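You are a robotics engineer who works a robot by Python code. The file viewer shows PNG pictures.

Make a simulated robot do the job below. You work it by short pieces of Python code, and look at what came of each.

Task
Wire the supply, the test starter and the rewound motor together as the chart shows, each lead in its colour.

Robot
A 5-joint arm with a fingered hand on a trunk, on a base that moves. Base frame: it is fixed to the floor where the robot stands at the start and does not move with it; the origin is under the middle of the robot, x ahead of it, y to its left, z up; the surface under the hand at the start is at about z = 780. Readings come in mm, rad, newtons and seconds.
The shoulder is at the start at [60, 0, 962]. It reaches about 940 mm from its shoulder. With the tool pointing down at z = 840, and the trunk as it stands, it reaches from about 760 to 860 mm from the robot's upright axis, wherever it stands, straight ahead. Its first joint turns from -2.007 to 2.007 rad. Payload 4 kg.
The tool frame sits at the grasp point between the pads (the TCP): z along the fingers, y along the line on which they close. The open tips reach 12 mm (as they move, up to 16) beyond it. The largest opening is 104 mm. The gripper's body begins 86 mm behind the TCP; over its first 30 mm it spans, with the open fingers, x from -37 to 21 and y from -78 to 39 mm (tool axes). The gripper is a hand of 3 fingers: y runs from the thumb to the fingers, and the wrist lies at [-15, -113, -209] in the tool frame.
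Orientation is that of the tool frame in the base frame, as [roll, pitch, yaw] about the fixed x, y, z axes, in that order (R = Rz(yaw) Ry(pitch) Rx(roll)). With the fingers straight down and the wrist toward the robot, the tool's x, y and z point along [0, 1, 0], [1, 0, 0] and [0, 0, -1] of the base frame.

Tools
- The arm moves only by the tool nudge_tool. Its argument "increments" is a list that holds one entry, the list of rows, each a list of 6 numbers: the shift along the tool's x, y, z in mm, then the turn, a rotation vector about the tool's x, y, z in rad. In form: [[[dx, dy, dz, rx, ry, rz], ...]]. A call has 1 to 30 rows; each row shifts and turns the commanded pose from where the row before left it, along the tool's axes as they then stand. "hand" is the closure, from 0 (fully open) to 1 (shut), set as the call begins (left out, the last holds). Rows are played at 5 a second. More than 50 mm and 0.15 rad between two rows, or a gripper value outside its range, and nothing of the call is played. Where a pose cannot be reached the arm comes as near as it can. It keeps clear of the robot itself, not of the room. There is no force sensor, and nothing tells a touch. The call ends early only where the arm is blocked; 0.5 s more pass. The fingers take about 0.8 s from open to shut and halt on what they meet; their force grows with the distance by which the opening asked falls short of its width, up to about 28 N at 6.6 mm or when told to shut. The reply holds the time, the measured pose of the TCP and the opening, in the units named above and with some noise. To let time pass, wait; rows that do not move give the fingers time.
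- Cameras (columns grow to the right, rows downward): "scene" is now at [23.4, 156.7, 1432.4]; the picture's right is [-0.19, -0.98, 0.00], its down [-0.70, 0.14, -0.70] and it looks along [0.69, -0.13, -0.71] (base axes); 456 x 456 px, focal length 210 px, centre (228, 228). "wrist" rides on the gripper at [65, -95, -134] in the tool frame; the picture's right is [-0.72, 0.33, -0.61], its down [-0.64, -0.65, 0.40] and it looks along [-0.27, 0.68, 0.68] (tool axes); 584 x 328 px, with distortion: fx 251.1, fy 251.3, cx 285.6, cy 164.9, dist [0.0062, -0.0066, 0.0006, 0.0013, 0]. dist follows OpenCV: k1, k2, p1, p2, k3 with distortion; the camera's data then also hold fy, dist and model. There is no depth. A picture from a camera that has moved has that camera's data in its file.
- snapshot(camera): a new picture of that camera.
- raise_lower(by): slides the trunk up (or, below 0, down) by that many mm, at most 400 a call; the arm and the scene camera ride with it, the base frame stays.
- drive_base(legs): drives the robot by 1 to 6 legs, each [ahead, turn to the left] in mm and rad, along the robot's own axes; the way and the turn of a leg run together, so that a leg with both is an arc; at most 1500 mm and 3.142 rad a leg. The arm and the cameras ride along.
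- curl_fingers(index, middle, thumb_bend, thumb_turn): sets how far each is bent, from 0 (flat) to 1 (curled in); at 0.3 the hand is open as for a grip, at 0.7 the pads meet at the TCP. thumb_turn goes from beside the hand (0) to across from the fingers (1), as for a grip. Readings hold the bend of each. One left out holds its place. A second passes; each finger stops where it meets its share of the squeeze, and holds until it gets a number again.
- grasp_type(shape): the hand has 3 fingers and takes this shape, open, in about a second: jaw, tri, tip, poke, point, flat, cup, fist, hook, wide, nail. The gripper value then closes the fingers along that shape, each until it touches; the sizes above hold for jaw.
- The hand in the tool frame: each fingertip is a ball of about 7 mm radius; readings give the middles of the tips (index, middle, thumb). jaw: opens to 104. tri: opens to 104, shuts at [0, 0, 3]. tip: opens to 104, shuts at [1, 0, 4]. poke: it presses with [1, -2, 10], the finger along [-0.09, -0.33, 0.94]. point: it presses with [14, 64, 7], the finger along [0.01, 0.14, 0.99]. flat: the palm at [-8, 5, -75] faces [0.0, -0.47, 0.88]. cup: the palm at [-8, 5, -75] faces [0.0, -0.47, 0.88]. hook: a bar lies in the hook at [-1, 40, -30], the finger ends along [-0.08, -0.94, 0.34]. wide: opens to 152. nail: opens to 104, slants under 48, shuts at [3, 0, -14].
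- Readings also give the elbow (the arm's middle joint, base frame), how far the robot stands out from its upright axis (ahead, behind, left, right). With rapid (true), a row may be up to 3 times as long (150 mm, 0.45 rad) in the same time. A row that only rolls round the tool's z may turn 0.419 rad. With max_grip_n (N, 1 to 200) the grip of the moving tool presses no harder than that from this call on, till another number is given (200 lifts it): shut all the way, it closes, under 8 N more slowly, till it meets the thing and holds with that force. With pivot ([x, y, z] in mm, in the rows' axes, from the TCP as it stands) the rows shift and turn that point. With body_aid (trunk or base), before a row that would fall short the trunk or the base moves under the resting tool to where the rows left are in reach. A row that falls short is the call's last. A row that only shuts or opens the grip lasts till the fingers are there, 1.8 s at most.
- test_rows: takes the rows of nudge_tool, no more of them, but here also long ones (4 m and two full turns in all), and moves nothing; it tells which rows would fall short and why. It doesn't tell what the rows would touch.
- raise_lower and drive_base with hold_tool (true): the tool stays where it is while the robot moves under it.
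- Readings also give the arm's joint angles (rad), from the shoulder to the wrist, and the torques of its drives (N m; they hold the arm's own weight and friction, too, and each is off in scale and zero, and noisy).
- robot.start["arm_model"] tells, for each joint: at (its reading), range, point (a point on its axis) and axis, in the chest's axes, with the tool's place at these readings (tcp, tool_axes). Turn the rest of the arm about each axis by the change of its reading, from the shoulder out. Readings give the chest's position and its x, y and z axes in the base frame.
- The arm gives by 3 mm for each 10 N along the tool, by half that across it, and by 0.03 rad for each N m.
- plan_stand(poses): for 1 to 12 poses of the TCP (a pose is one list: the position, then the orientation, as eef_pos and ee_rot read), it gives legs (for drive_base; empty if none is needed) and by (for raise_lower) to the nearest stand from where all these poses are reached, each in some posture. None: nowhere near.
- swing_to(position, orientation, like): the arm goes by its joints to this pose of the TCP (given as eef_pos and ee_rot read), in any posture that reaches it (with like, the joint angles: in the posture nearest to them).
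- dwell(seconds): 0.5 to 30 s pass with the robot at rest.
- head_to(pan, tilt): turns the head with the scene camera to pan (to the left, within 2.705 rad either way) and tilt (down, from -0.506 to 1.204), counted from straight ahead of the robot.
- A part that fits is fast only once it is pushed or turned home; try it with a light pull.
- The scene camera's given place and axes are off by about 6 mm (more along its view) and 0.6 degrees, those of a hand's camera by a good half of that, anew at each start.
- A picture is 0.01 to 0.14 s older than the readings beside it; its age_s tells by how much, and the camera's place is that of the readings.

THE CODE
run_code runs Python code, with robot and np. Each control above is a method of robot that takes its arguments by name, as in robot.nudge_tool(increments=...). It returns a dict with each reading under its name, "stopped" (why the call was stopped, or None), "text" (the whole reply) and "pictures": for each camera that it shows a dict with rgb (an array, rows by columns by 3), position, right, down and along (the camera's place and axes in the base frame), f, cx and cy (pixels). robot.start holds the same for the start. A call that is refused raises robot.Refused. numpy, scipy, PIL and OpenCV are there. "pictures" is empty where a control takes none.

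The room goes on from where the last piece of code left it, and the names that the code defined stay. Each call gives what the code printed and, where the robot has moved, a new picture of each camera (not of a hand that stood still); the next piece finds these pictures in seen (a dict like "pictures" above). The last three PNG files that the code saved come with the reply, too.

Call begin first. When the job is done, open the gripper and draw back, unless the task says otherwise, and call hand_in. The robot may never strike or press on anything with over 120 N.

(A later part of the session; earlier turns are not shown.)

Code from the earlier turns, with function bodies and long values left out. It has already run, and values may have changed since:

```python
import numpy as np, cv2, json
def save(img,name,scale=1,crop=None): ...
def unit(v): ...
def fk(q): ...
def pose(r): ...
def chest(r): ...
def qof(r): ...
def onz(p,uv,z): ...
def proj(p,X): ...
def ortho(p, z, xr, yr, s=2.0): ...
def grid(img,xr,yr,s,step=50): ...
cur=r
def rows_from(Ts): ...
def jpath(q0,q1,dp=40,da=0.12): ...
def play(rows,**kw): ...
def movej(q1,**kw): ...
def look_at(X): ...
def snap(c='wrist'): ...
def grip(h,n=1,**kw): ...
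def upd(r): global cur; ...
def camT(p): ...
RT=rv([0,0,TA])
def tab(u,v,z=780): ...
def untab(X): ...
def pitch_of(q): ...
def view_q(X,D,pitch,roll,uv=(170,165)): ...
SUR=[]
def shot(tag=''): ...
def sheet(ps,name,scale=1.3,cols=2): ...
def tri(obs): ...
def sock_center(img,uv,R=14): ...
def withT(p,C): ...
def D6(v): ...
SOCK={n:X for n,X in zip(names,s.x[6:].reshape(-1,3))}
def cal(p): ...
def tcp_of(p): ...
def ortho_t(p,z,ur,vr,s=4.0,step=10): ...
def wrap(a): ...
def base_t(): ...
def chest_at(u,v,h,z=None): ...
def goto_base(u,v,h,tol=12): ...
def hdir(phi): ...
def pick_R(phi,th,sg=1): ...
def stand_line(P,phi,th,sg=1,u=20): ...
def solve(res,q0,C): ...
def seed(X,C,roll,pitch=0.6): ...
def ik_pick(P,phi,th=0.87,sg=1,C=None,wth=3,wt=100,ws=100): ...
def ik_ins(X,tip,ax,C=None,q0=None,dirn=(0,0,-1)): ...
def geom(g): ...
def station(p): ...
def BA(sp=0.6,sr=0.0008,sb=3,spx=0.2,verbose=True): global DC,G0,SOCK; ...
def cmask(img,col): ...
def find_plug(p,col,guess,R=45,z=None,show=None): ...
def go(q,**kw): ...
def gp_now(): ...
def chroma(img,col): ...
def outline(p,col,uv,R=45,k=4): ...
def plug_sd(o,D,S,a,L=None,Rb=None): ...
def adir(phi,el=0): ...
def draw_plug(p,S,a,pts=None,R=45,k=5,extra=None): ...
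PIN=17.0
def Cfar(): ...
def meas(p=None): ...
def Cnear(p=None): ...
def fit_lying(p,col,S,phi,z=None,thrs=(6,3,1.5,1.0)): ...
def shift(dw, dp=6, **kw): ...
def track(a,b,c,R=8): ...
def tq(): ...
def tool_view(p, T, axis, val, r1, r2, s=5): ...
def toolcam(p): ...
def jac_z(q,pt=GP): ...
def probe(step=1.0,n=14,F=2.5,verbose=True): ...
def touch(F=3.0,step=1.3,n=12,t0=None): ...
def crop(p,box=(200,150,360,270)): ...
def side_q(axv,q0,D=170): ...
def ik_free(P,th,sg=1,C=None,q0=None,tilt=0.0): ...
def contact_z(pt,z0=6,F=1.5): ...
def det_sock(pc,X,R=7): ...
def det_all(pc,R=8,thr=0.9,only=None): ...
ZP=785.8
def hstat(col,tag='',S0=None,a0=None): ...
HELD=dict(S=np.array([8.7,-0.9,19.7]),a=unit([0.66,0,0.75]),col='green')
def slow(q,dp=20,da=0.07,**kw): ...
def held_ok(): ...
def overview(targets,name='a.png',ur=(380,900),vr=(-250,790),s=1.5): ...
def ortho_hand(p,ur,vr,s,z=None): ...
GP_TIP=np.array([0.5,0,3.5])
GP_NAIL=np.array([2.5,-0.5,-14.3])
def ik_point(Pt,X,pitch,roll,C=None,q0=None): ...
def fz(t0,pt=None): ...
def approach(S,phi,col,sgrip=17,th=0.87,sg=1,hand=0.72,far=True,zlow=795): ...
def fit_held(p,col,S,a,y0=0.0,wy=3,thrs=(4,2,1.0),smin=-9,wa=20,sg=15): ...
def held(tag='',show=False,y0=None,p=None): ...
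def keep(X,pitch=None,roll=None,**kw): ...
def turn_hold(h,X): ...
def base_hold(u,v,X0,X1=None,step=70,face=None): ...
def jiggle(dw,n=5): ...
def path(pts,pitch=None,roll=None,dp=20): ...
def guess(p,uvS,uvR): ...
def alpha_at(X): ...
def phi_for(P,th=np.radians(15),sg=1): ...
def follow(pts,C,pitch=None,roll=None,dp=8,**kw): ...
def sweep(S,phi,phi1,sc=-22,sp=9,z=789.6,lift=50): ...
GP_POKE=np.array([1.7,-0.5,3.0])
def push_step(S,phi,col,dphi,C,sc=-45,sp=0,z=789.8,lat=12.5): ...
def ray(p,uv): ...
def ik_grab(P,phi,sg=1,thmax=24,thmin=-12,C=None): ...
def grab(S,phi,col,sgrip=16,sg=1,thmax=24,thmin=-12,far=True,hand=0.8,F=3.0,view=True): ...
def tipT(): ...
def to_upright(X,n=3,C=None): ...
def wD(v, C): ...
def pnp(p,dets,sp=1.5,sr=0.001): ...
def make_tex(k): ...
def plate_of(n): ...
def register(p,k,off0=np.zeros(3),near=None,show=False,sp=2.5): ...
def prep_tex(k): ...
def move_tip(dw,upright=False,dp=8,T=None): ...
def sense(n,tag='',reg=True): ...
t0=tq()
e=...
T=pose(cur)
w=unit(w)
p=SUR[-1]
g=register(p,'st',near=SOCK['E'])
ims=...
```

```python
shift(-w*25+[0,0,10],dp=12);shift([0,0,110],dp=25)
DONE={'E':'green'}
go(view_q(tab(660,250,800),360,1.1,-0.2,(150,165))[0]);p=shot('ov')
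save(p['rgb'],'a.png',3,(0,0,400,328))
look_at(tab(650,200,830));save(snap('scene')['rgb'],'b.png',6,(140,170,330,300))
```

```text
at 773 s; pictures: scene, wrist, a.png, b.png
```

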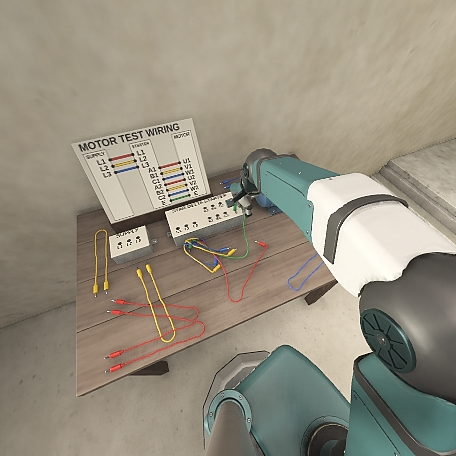

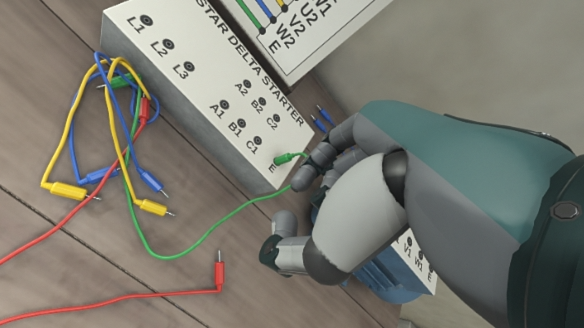

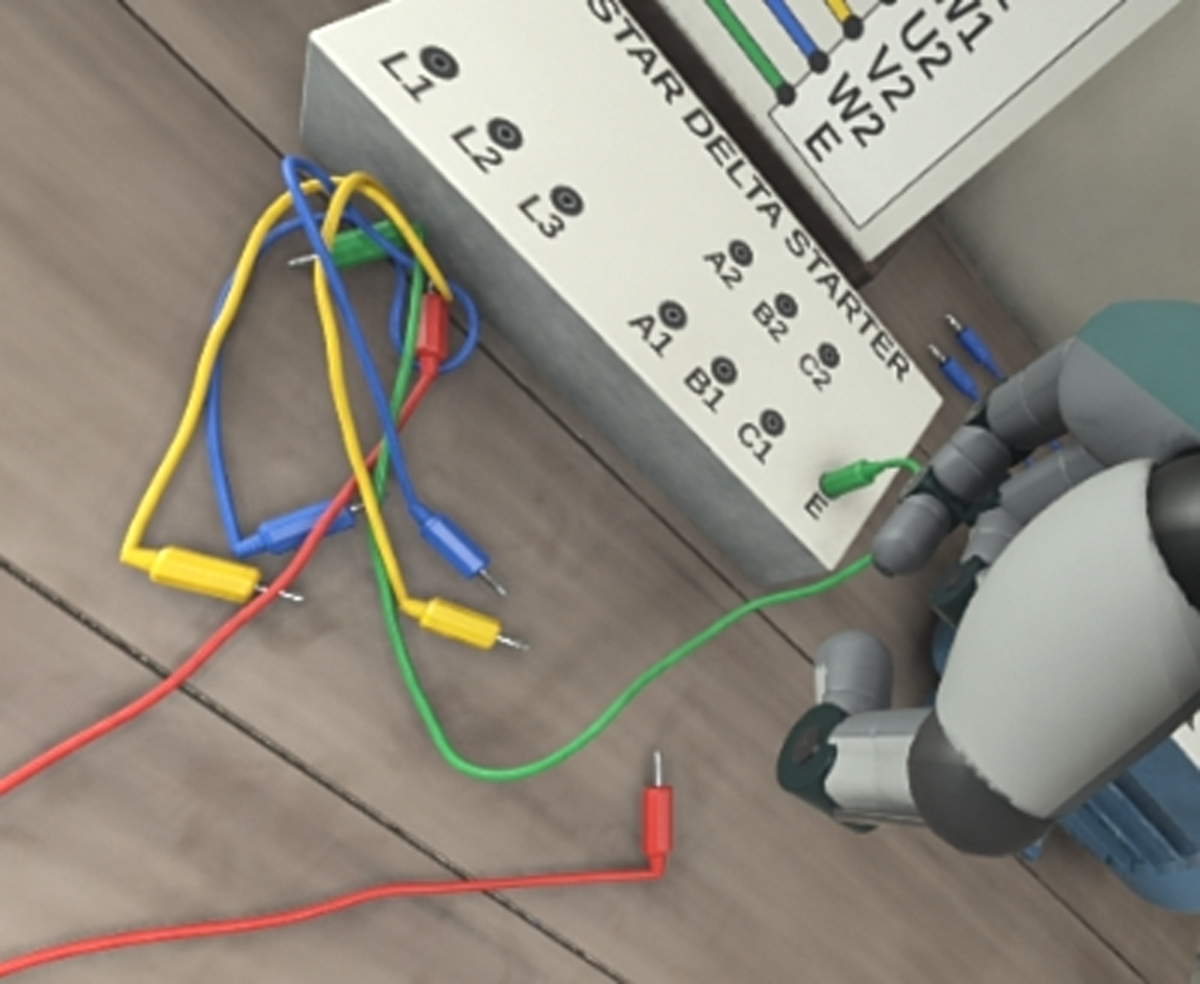

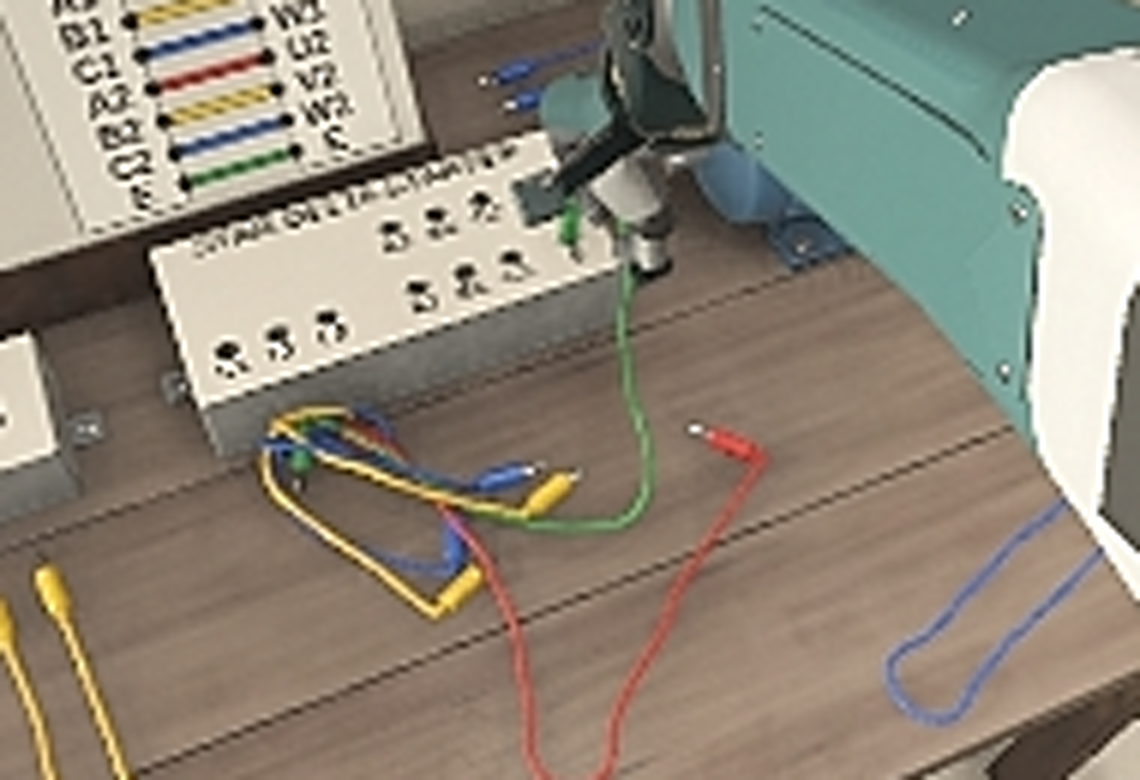

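```python
overview([(tab(600,260,780),340,1.3,0.3),(tab(530,-60,780),380,1.25,0.3)],ur=(380,800),vr=(-330,480),s=2.2);
```

```text
at 777 s; pictures: scene, wrist, a.png
```

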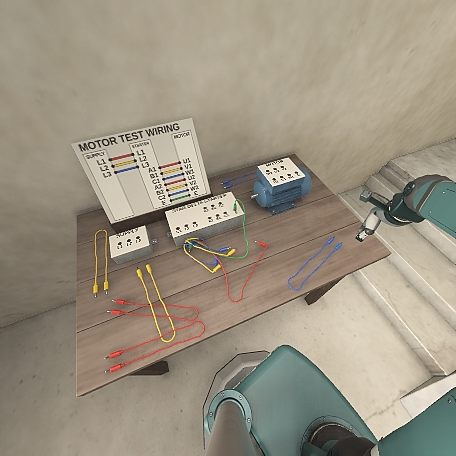

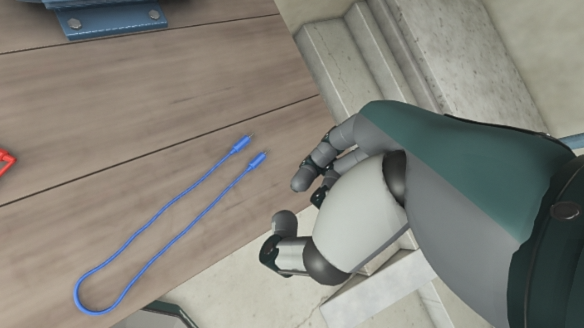

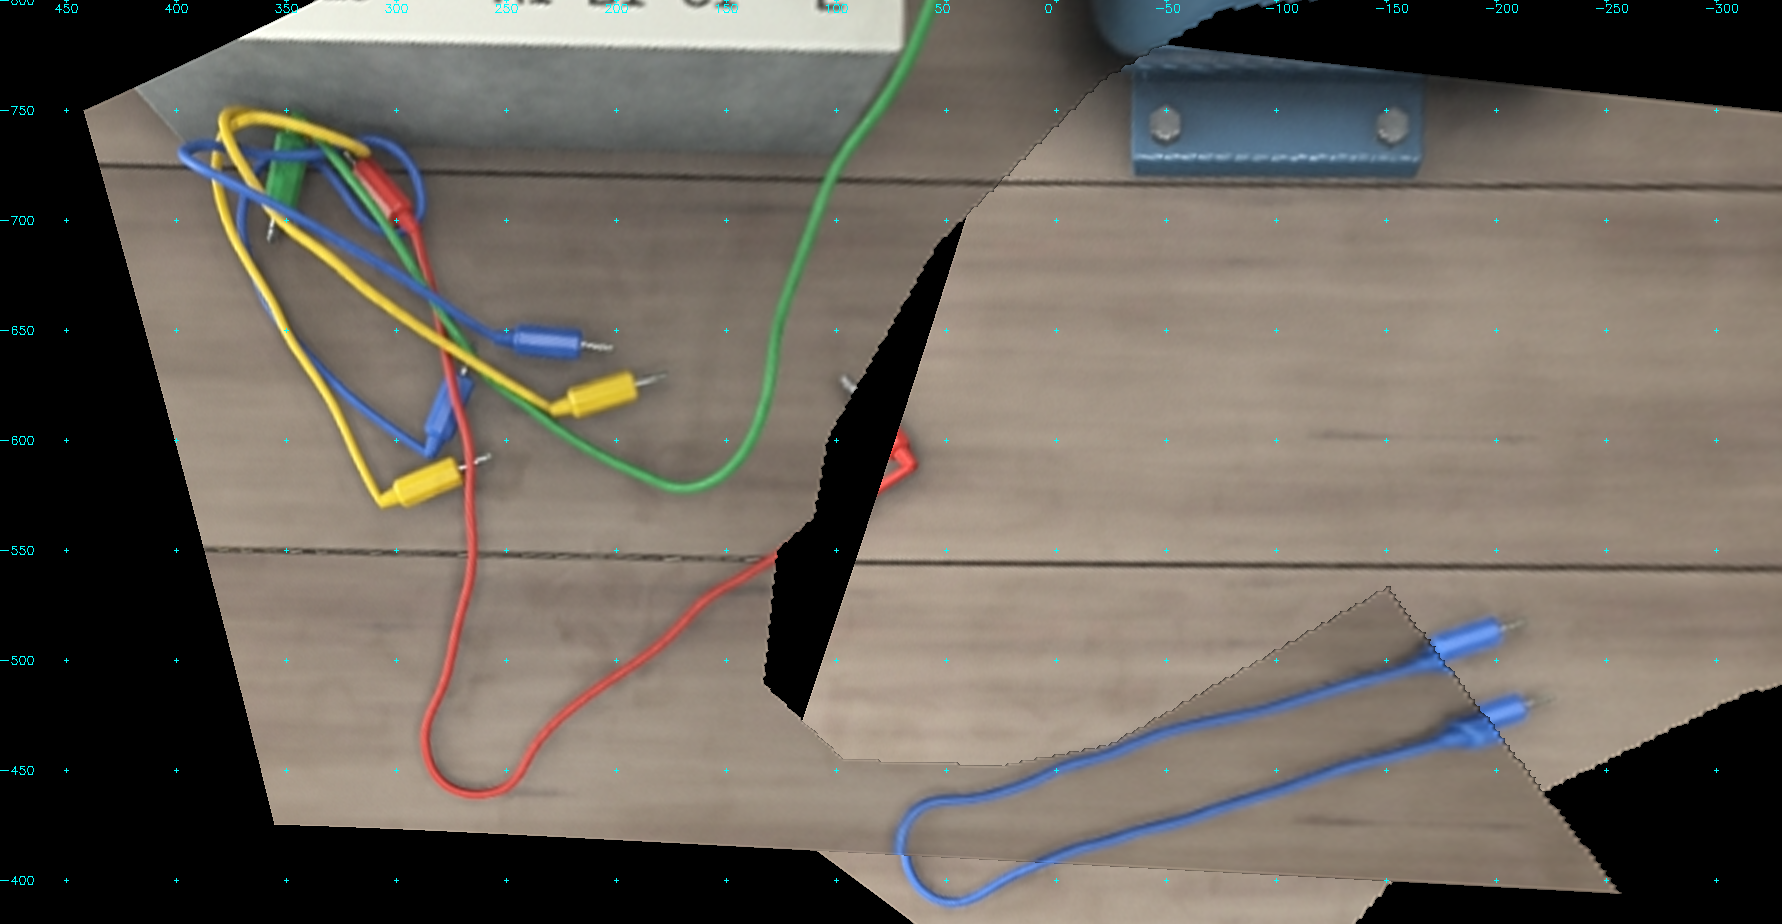

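```python
def held(tag='',show=False,y0=None,p=None):
    a=p or shot(tag)
    S1,a1,im=fit_held(a,HELD['col'],HELD['S'],HELD['a'],y0=-2.3 if y0 is None else y0,smin=-36,thrs=(6,3,1.5,0.8))
    HELD.update(S=S1,a=a1,im=im,p=a);T=meas(a);aw=T[:3,:3]@a1
    print(tag,'w',cur['width'],'S',S1.round(1),'th %.1f ay %.1f'%(np.degrees(np.arctan2(a1[2],a1[0])),np.degrees(np.arcsin(a1[1]))),'tip',untab((T@np.r_[S1+PIN*a1,1])[:3]).round(1),'off-vert %.1f'%np.degrees(np.arccos(-aw[2])))
    return im
def show_grab(ims,name='a.png'):
    L=[cv2.resize(i,(400,400),interpolation=cv2.INTER_CUBIC) for i in ims]
    if held_ok(): L.append(cv2.resize(held('got'),(400,400)))
    save(np.hstack(L),name)
path([tab(560,0,950)],pitch=0.93,roll=0.3)
S,phi,ims=grab(tab(615,88,ZP),np.radians(40),'red')
show_grab(ims)
if held_ok():
    path([tab(600,-50,830),tab(620,-280,840)],dp=15)
look_at(tab(600,100,800));save(snap('scene')['rgb'],'b.png',6,(130,170,340,300))
```

```text
fit red [615.431  88.859 785.8  ] phi 39.5 n 129 rms 0.22
{'th': np.float64(24.0), 'skew': np.float64(2.5), 'err': np.float64(0.0)}
touch z 787.7 F 3.4
w 8.5 6.4 [[4.0, 9.3, -12.3], [-7.6, -1.7, -57.9], [2.7, -12.8, -14.8]]
got w 6.4 S [16.8 -2.5 -4.8] th 28.6 ay -1.2 tip [626.6 104.  800.1] off-vert 85.7
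at 799 s; pictures: scene, wrist, a.png, b.png
```

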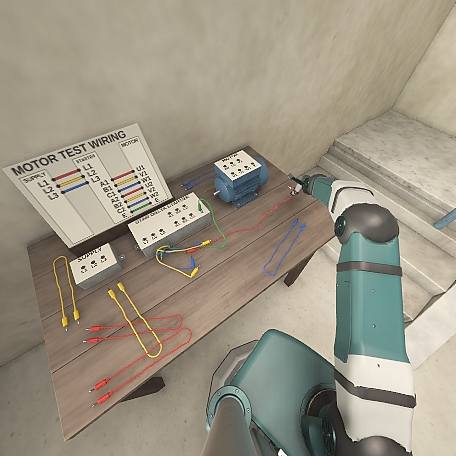

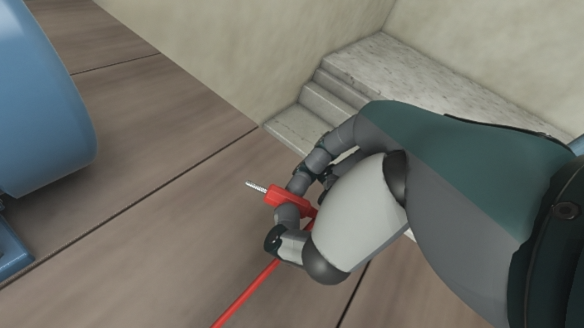

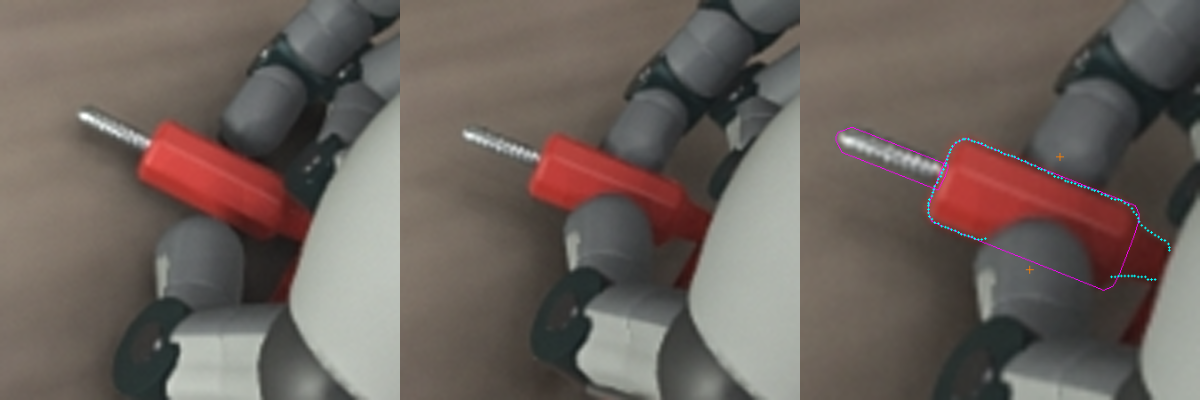

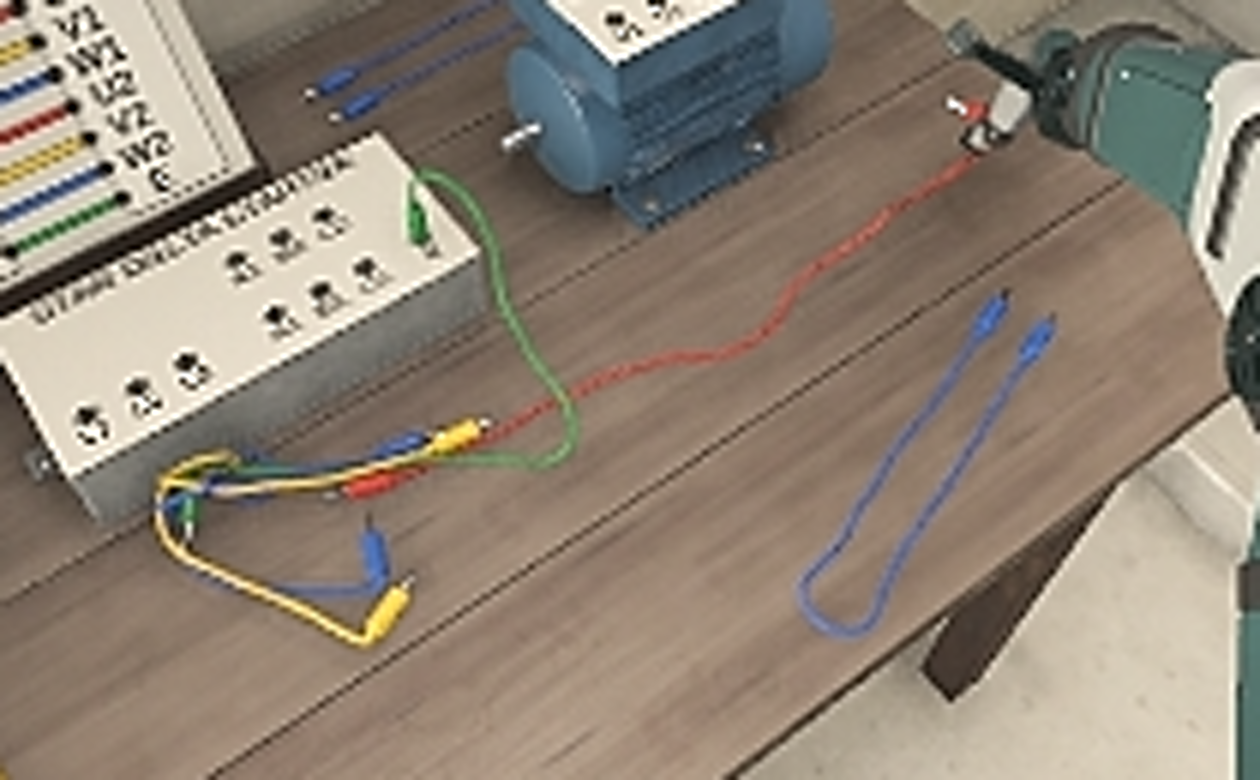

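```python
path([tab(560,-380,900),tab(480,-480,980),tab(440,-520,1080)],dp=15)
save(snap('scene')['rgb'],'b.png',5,(130,140,380,300));print(cur['width'],untab(gp_now()))
```

```text
short 35.42179153532051
6.3 [ 422.975 -490.031 1070.658]
at 806 s; pictures: scene, wrist, b.png
```

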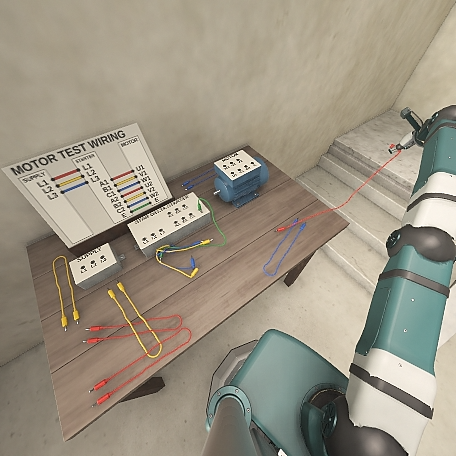

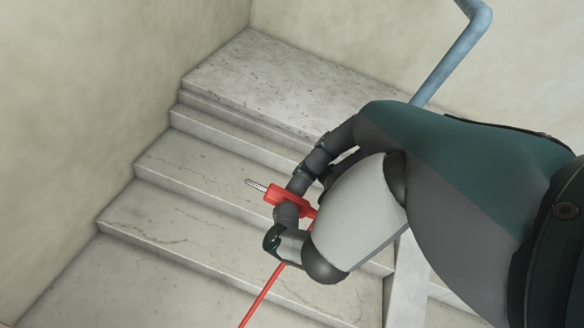

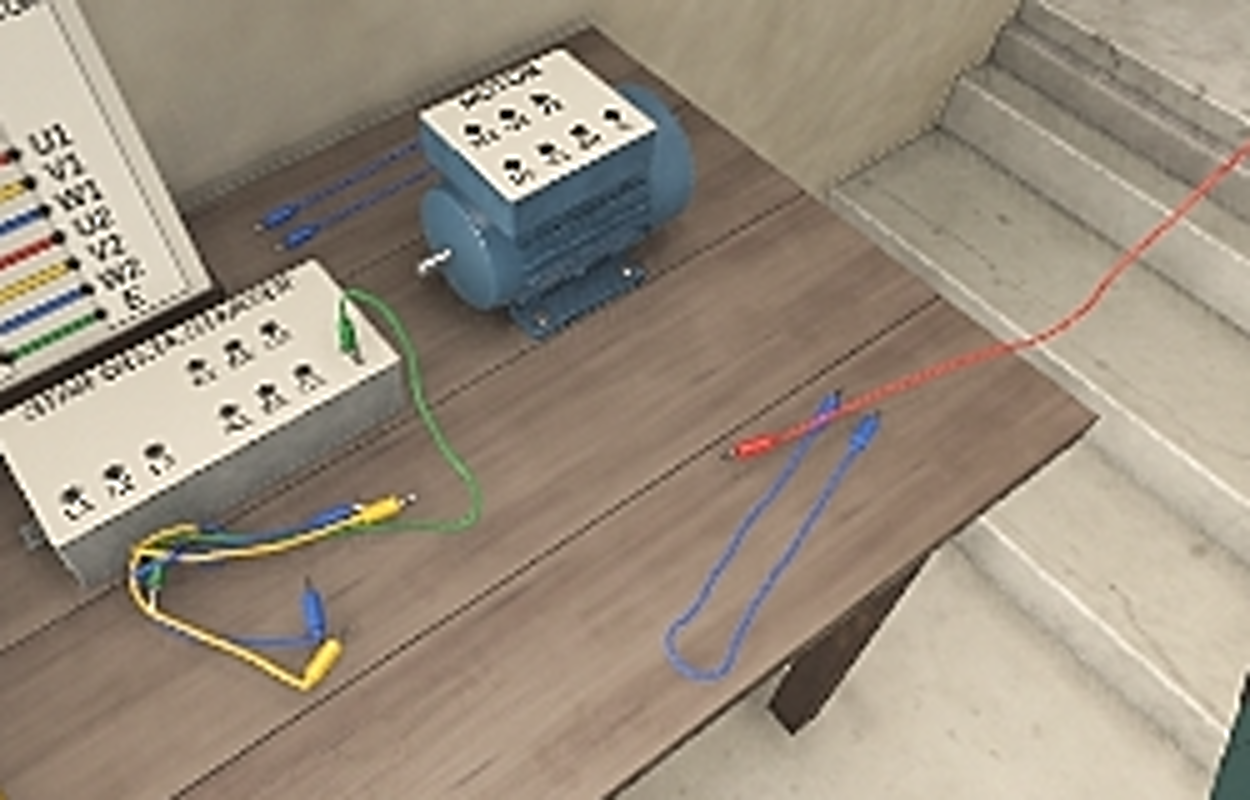

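```python
def put_down(X,hand=0.75,lift=60,F=1.5):
    # lower held plug at X with y level and the plug level
    th=np.arctan2(HELD['a'][2],abs(HELD['a'][0]));sg=np.sign(HELD['a'][0])
    slow(ik_free(np.r_[X[:2],815],th,sg));t0=tq();slow(ik_free(np.r_[X[:2],792],th,sg,C=Cnear()),dp=10)
    if fz(t0)<F: touch(F,t0=t0,n=5)
    grip(hand,3);shift([0,0,lift],dp=15)
path([tab(600,-400,1020),tab(680,-330,900),tab(675,-220,830)],dp=15)
held('r');put_down(tab(660,-110))
path([tab(600,-200,960)])
overview([(tab(570,-80,780),360,1.2,0.3)],ur=(380,800),vr=(-390,200),s=1.6);
```

```text
short 11.797258805397117
short 6.6843485334180235
r w 6.3 S [18.  -2.2 -6.1] th 23.6 ay -0.1 tip [ 707.2 -205.1  829.1] off-vert 90.7
touch z 787.8 F 3.7
at 827 s; pictures: scene, wrist, a.png
```

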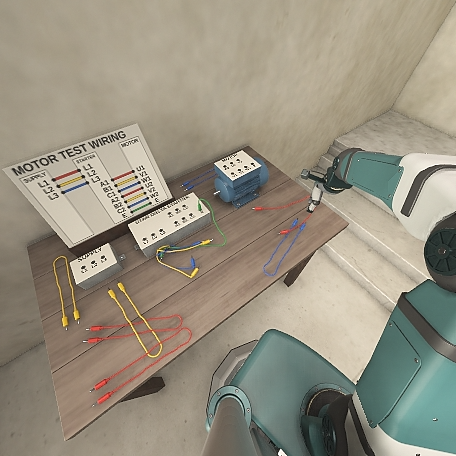

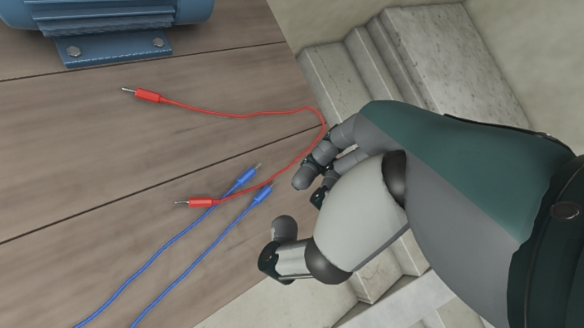

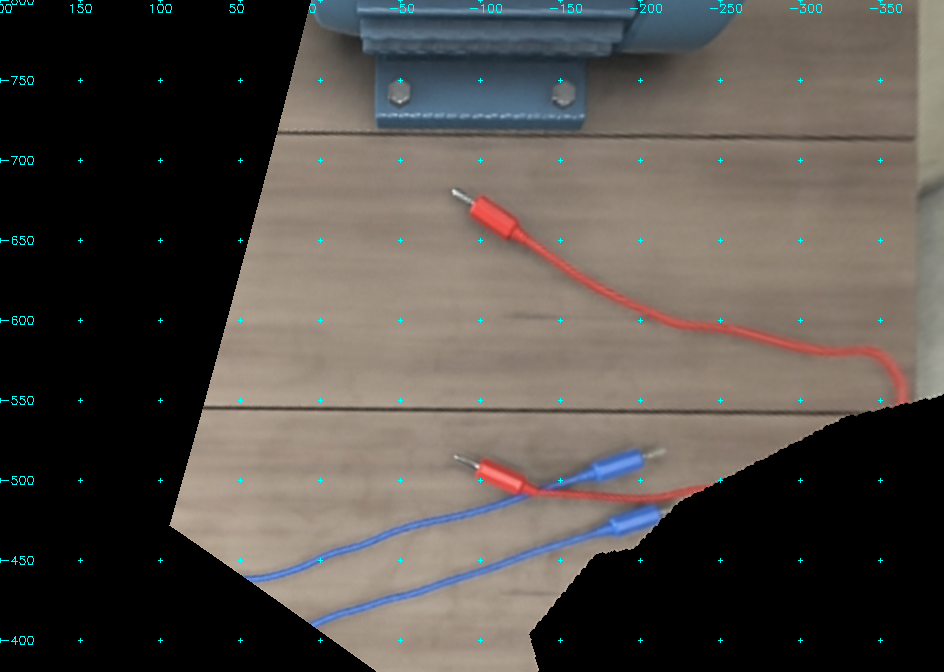

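```python
upd(robot.grasp_type(shape='poke'));GP=GP_POKE.copy()
overview([(tab(620,200,780),330,1.3,0.5)],ur=(440,800),vr=(0,440),s=2.2);print(cur['fingertips'])
```

```text
[[2.6, -1.0, 3.0], [-8.8, -4.8, -47.0], [5.9, -3.1, -41.4]]
at 830 s; pictures: scene, wrist, a.png
```

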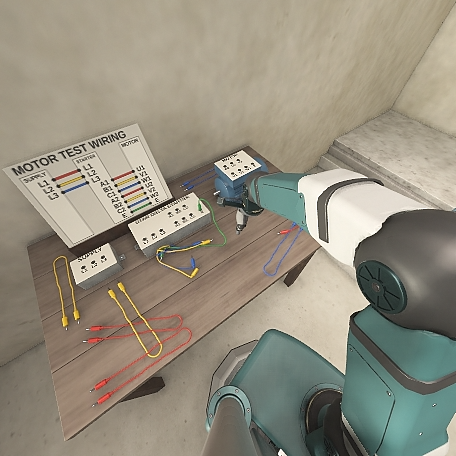

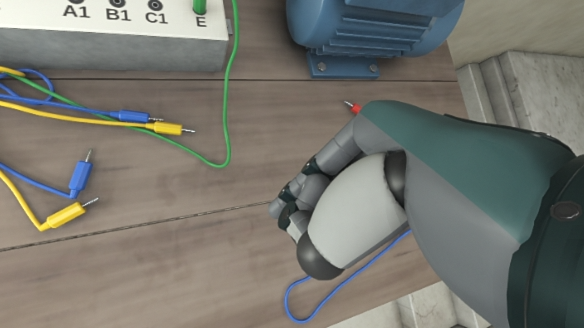

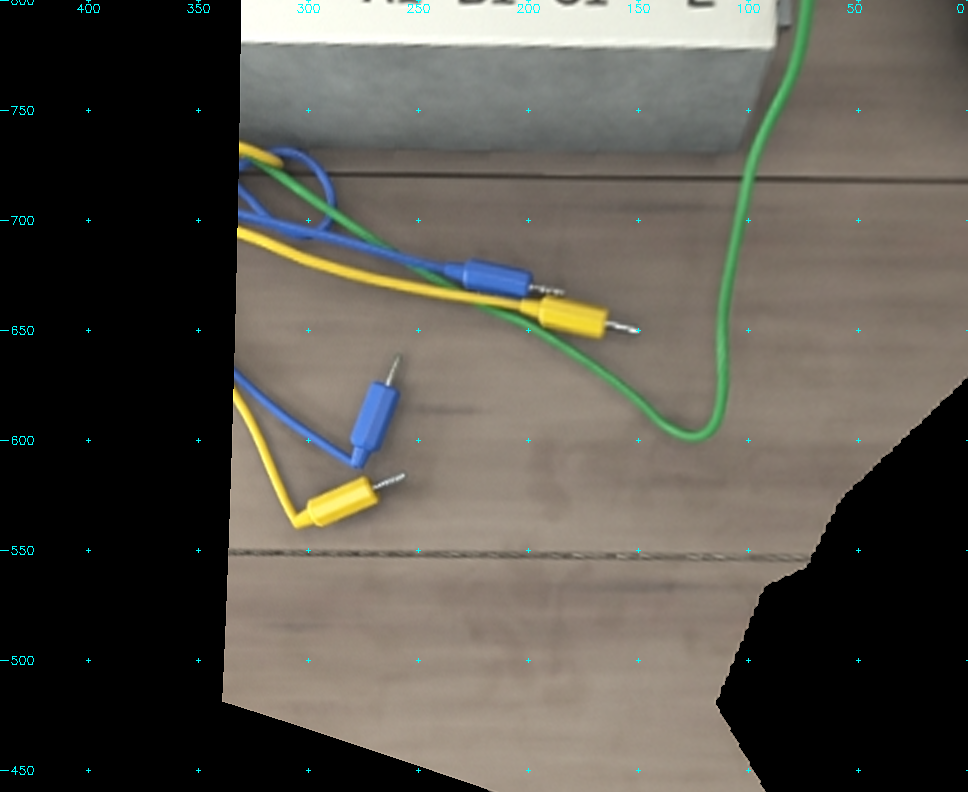

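```python
def poke_down(X,F=1.5):
    go(ik_free(np.r_[X[:2],880],0));go(ik_free(np.r_[X[:2],810],0,C=Cnear()));t0=tq()
    slow(ik_free(np.r_[X[:2],792.5],0,C=Cnear()),dp=10);touch(F,t0=t0,n=7);return t0
def rake(pts,dp=10):
    z=(chest(cur)@fk(qof(cur))@np.r_[GP,1])[2];C=chest(cur);X=(C@fk(qof(cur))@np.r_[GP,1])[:3];L=[]
    for Y in pts:
        Y=np.r_[Y[:2],z];n=int(np.ceil(np.linalg.norm(Y-X)/25));L+=list(np.linspace(X,Y,n+1)[1:]);X=Y
    return follow(L,C,dp=dp)
t0=poke_down(tab(624,128))
ims=[]
for X in [tab(580,80),tab(540,30),tab(510,-15)]:
    rake([X]);print(round(fz(t0),1),tq()-t0,gp_now()[2]);ims.append(snap('scene')['rgb'][190:290,140:290])
sheet(ims,'a.png',4,3)
```

```text
touch z 787.3 F 3.0
9.0 [ 1.81  3.68  3.18  1.15 -0.14] 789.3043519927602
7.0 [ 2.09  2.89  2.94  0.76 -0.16] 788.3124096530121
5.3 [ 1.58  2.81  2.41  0.48 -0.08] 787.1987137574307
at 843 s; pictures: scene, wrist, a.png
```

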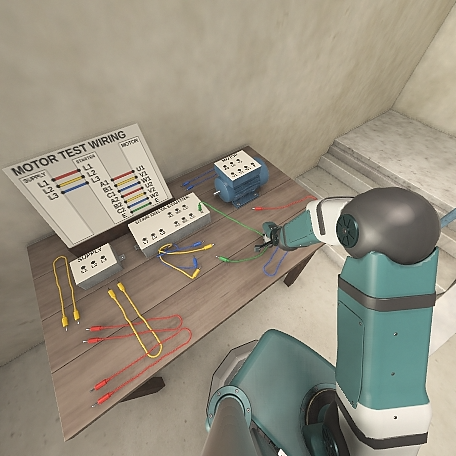

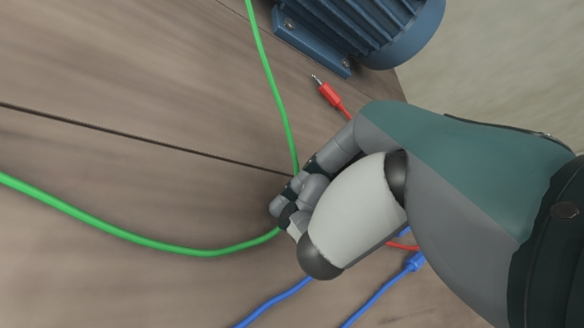

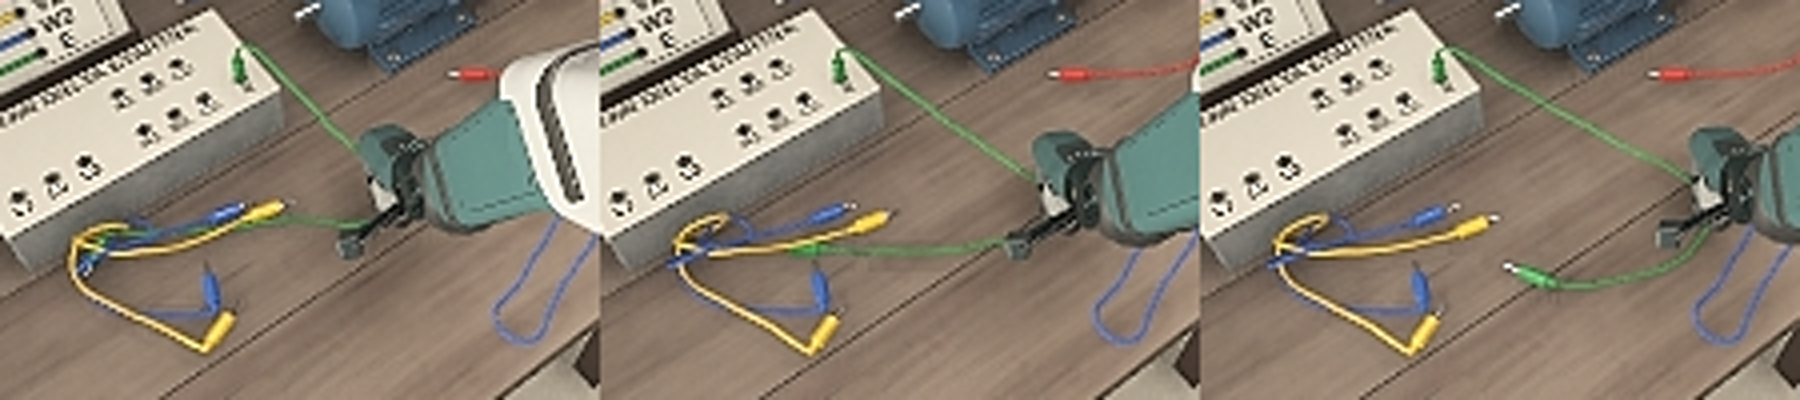

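```python
X=gp_now();follow([X+RT@[20,22,2],X+RT@[35,40,25],X+RT@[20,60,120]],Cnear(),dp=15)
upd(robot.grasp_type(shape='nail'));GP=GP_NAIL.copy();grip(0.8,2)
def hand_spheres(w=7):
    o=(w-13)/2
    J=dict(it=([3,13+o,-14],7.5),idip=([7,32+o,-16],7.5),ipip=([10,46+o*0.6,-34],8.5),imcp=([14,33,-75],11),
      tt=([3,-14-o,-14.5],8),tip=([2,-35-o,-18],9),tmcp=([0,-42-o*0.6,-52],11),tmc=([6,-28,-78],16),tb=([0,-30,-100],20),
      mt=([-9,-4,-50],7),mdip=([-11,2,-30],7.5),mpip=([-14,33,-27],8.5),mmcp=([-16,33,-75],11),palm=([-2,10,-88],22),w1=([-10,-40,-118],30),w2=([-15,-65,-145],45),w3=([-15,-113,-209],52))
    out=[]
    for a,b in [('it','idip'),('idip','ipip'),('ipip','imcp'),('tt','tip'),('tip','tmcp'),('tmcp','tmc'),('tmc','tb'),('mt','mdip'),('mdip','mpip'),('mpip','mmcp'),('imcp','palm'),('mmcp','palm'),('palm','w1'),('w1','w2'),('w2','w3')]:
        for t in np.linspace(0,1,5): out.append(np.r_[np.array(J[a][0])*(1-t)+np.array(J[b][0])*t,J[a][1]*(1-t)+J[b][1]*t])
    return np.array(out)
def clear_of(T,names,w=7):
    H=hand_spheres(w);P=H[:,:3]@T[:3,:3].T+T[:3,3];res={}
    for n in names:
        d=P-SOCK[n];r_=np.hypot(d[:,0],d[:,1])
        body=np.hypot(np.maximum(r_-6.3,0),np.maximum(d[:,2]-29,0));rel=np.hypot(np.maximum(r_-3.5,0),np.maximum(d[:,2]-40,0))
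        res[n]=round(float((np.minimum(body,rel)-H[:,3]).min()),1)
    return res
def ins_T(n,th,C):
    a=np.array([np.cos(th),0,np.sin(th)]);S_=np.array([3,-2,-13])+15*a
    q,e=ik_ins(SOCK[n],S_,a,C=C);return C@fk(q),e,q
for n,others in [('mV2',['mE']),('mU2',['mV2','mE']),('mW1',['mE','mV2','mU2','mW2']),('C2',['E']),('C1',['E','C2','B2','A2']),('A2',['L3','B2'])]:
    g=untab(SOCK[n])
    for al in [-25,-10,10,25]:
        C=chest_at(40,g[1]-np.tan(np.radians(al))*(g[0]-100),0)
        T,e,q=ins_T(n,np.radians(20),C);H=hand_spheres(7);P=H[:,:3]@T[:3,:3].T+T[:3,3]
        print(n,al,round(e,1),clear_of(T,others,22),'plate',round((P[:40,2]-H[:40,3]).min()-g[2],1))
```

```text
mV2 -25 0.0 {'mE': 11.4} plate 4.8
mV2 -10 0.0 {'mE': 6.7} plate 4.8
mV2 10 0.0 {'mE': -5.3} plate 4.8
mV2 25 0.0 {'mE': -9.8} plate 4.8
mU2 -25 0.0 {'mV2': 16.9, 'mE': 41.3} plate 4.8
mU2 -10 0.0 {'mV2': 12.1, 'mE': 35.2} plate 4.8
mU2 10 0.0 {'mV2': 3.4, 'mE': 27.3} plate 4.8
mU2 25 0.0 {'mV2': -4.7, 'mE': 17.2} plate 4.8
mW1 -25 0.0 {'mE': 16.9, 'mV2': 16.9, 'mU2': 5.6, 'mW2': 16.0} plate 4.8
mW1 -10 0.0 {'mE': 12.1, 'mV2': 26.5, 'mU2': 14.6, 'mW2': 21.1} plate 4.8
mW1 10 0.0 {'mE': 3.3, 'mV2': 34.8, 'mU2': 26.1, 'mW2': 36.0} plate 4.8
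mW1 25 0.0 {'mE': -4.8, 'mV2': 39.9, 'mU2': 35.9, 'mW2': 43.8} plate 4.8
C2 -25 0.0 {'E': 21.7} plate 4.8
C2 -10 0.0 {'E': 17.2} plate 4.8
C2 10 0.0 {'E': 5.1} plate 4.8
C2 25 0.0 {'E': -1.6} plate 4.8
C1 -25 0.0 {'E': 25.9, 'C2': 19.7, 'B2': 9.5, 'A2': 18.6} plate 4.8
C1 -10 0.0 {'E': 19.9, 'C2': 29.6, 'B2': 18.5, 'A2': 24.6} plate 4.8
C1 10 0.0 {'E': 8.4, 'C2': 38.5, 'B2': 30.0, 'A2': 39.5} plate 4.8
C1 25 0.0 {'E': -1.2, 'C2': 43.5, 'B2': 39.8, 'A2': 47.2} plate 4.8
A2 -25 0.0 {'L3': -11.4, 'B2': 16.9} plate 4.8
A2 -10 0.0 {'L3': -11.7, 'B2': 12.2} plate 4.8
A2 10 0.0 {'L3': -4.5, 'B2': 3.4} plate 4.8
A2 25 0.0 {'L3': 0.2, 'B2': -4.7} plate 4.8
at 853 s; pictures: scene, wrist
```

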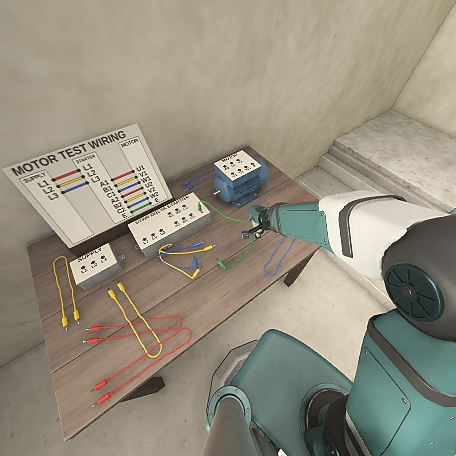

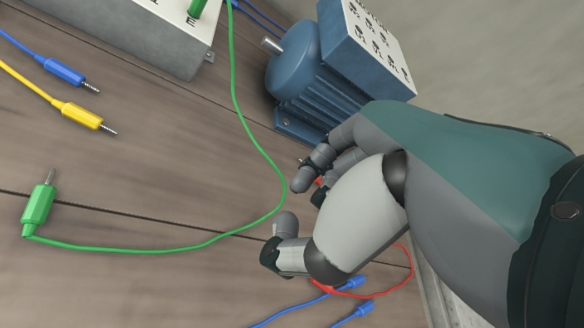

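```python
p=shot();S,phi=guess(p,(46,186),(33,224));S,phi,im=fit_lying(p,'green',S,phi,z=ZP)
print(np.degrees(phi_for(S,np.radians(24))),np.degrees(phi_for(S,0.0)))
```

```text
fit green [555.39  183.455 785.8  ] phi 4.2 n 155 rms 0.16
51.41616808395618 81.21397944238302
at 853 s; pictures: none, as the robot has not moved
```

```python
def refind(col,S,phi,R=50):
    p=shot('find');P,ph,im=find_plug(p,col,S-hdir(phi)*15,R=R,z=ZP)
    if P is None: return S,phi,im
    return fit_lying(p,col,P+hdir(ph)*16,ph,z=ZP)
def look_over(X,h=70,back=55):
    # put X in the clear part of the wrist picture
    T=Cfar()@fk(ik_free(np.r_[X[:2],790+h],0));x=T[:3,0].copy();x[2]=0
    go(ik_free(np.r_[X[:2],790+h]-unit(x)*back,0))
def turn_plug(S,phi,col,phi1,sc=-39,sp=1,z=789.8,lat=13):
    dphi=wrap(phi1-phi);sg=np.sign(dphi);H=S+hdir(phi)*sc
    f=lambda a,l:np.r_[(H+hdir(a)*(sp-sc)-sg*hdir(a+np.pi/2)*l)[:2],z]
    go(ik_free(f(phi,20)+[0,0,60],0));go(ik_free(f(phi,20)+[0,0,14],0,C=Cnear()));C=Cnear()
    follow([f(phi,20)]+[f(a,lat) for a in np.linspace(phi,phi+dphi,max(3,int(abs(dphi)/0.15)))],C,dp=6)
    follow([f(phi+dphi,lat+6),f(phi+dphi,lat+6)+[0,0,40]],C,dp=15)
    S=H-hdir(phi1)*sc;look_over(S-hdir(phi1)*15)
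    return refind(col,S,phi1)
def use(shape,hand=None):
    global GP
    if cur['shape']!=shape: upd(robot.grasp_type(shape=shape))
    GP={'poke':GP_POKE,'nail':GP_NAIL,'tip':GP_TIP,'tri':GP_TIP,'jaw':GP_TIP}[shape].copy()
    if hand is not None: grip(hand,3)
    else: upd(robot.dwell(seconds=0.7))
use('poke');path([tab(560,150,900)])
S,phi,im=turn_plug(S,phi,'green',np.radians(65));save(im,'a.png',0.7)
```

```text
plug green [523.425 199.934 785.8  ] phi 44.1 len 35.1 wid 13.9
fit green [534.515 210.84  785.8  ] phi 44.6 n 130 rms 0.18
at 864 s; pictures: scene, wrist, a.png
```

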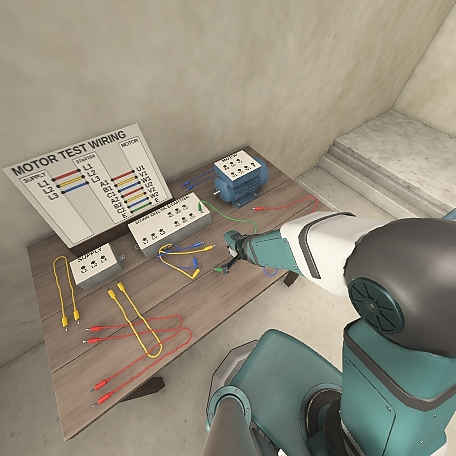

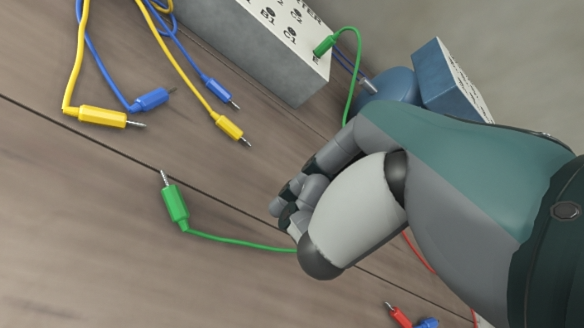

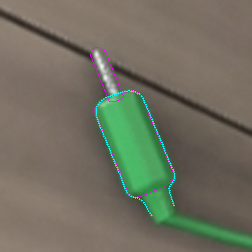

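```python
use('nail',0.8)
S,phi,ims=grab(S,phi,'green',far=False);show_grab(ims)
if held_ok():
    shift([0,0,60],dp=15);path([tab(600,60,930),tab(630,-60,1030)]);held('a')
    to_upright(SOCK['mE']+RT@[-80,10,70]);upd(robot.dwell(seconds=0.5));held('b')
    to_upright(SOCK['mE']+RT@[0,0,45]);HELD['off']=np.zeros(3);e=sense('mE','45');print(qof(cur))
    save(snap('scene')['rgb'],'b.png',6,(150,130,330,280))
```

```text
fit green [535.888 212.322 785.8  ] phi 44.3 n 128 rms 0.21
{'th': np.float64(24.0), 'skew': np.float64(8.5), 'err': np.float64(0.0)}
touch z 788.1 F 4.9
w 10.1 6.5 [[5.2, 8.8, -12.8], [-8.7, -1.9, -57.2], [2.4, -12.9, -16.1]]
got w 6.5 S [15.8 -2.3 -7.6] th 23.2 ay -0.2 tip [542.5 228.9 803.2] off-vert 90.8
a w 6.1 S [16.8 -1.9 -7.8] th 18.4 ay -0.7 tip [ 657.9  -41.1 1033. ] off-vert 95.7
b w 6.5 S [13.4  0.4 -6.1] th 30.3 ay 10.3 tip [ 692.6 -134.9 1029.6] off-vert 16.3
45 w 6.2 S [13.4  0.2 -6.1] th 30.9 ay 9.5 tip [ 766.6 -141.4  999.3] off-vert 1.2
   err [-0.327 -0.059 44.314] cc 0.99 n 15168 off [-1.215  0.654 -0.069]
[-0.878  0.866  1.066  0.169 -1.395]
at 894 s; pictures: scene, wrist, a.png, b.png
```

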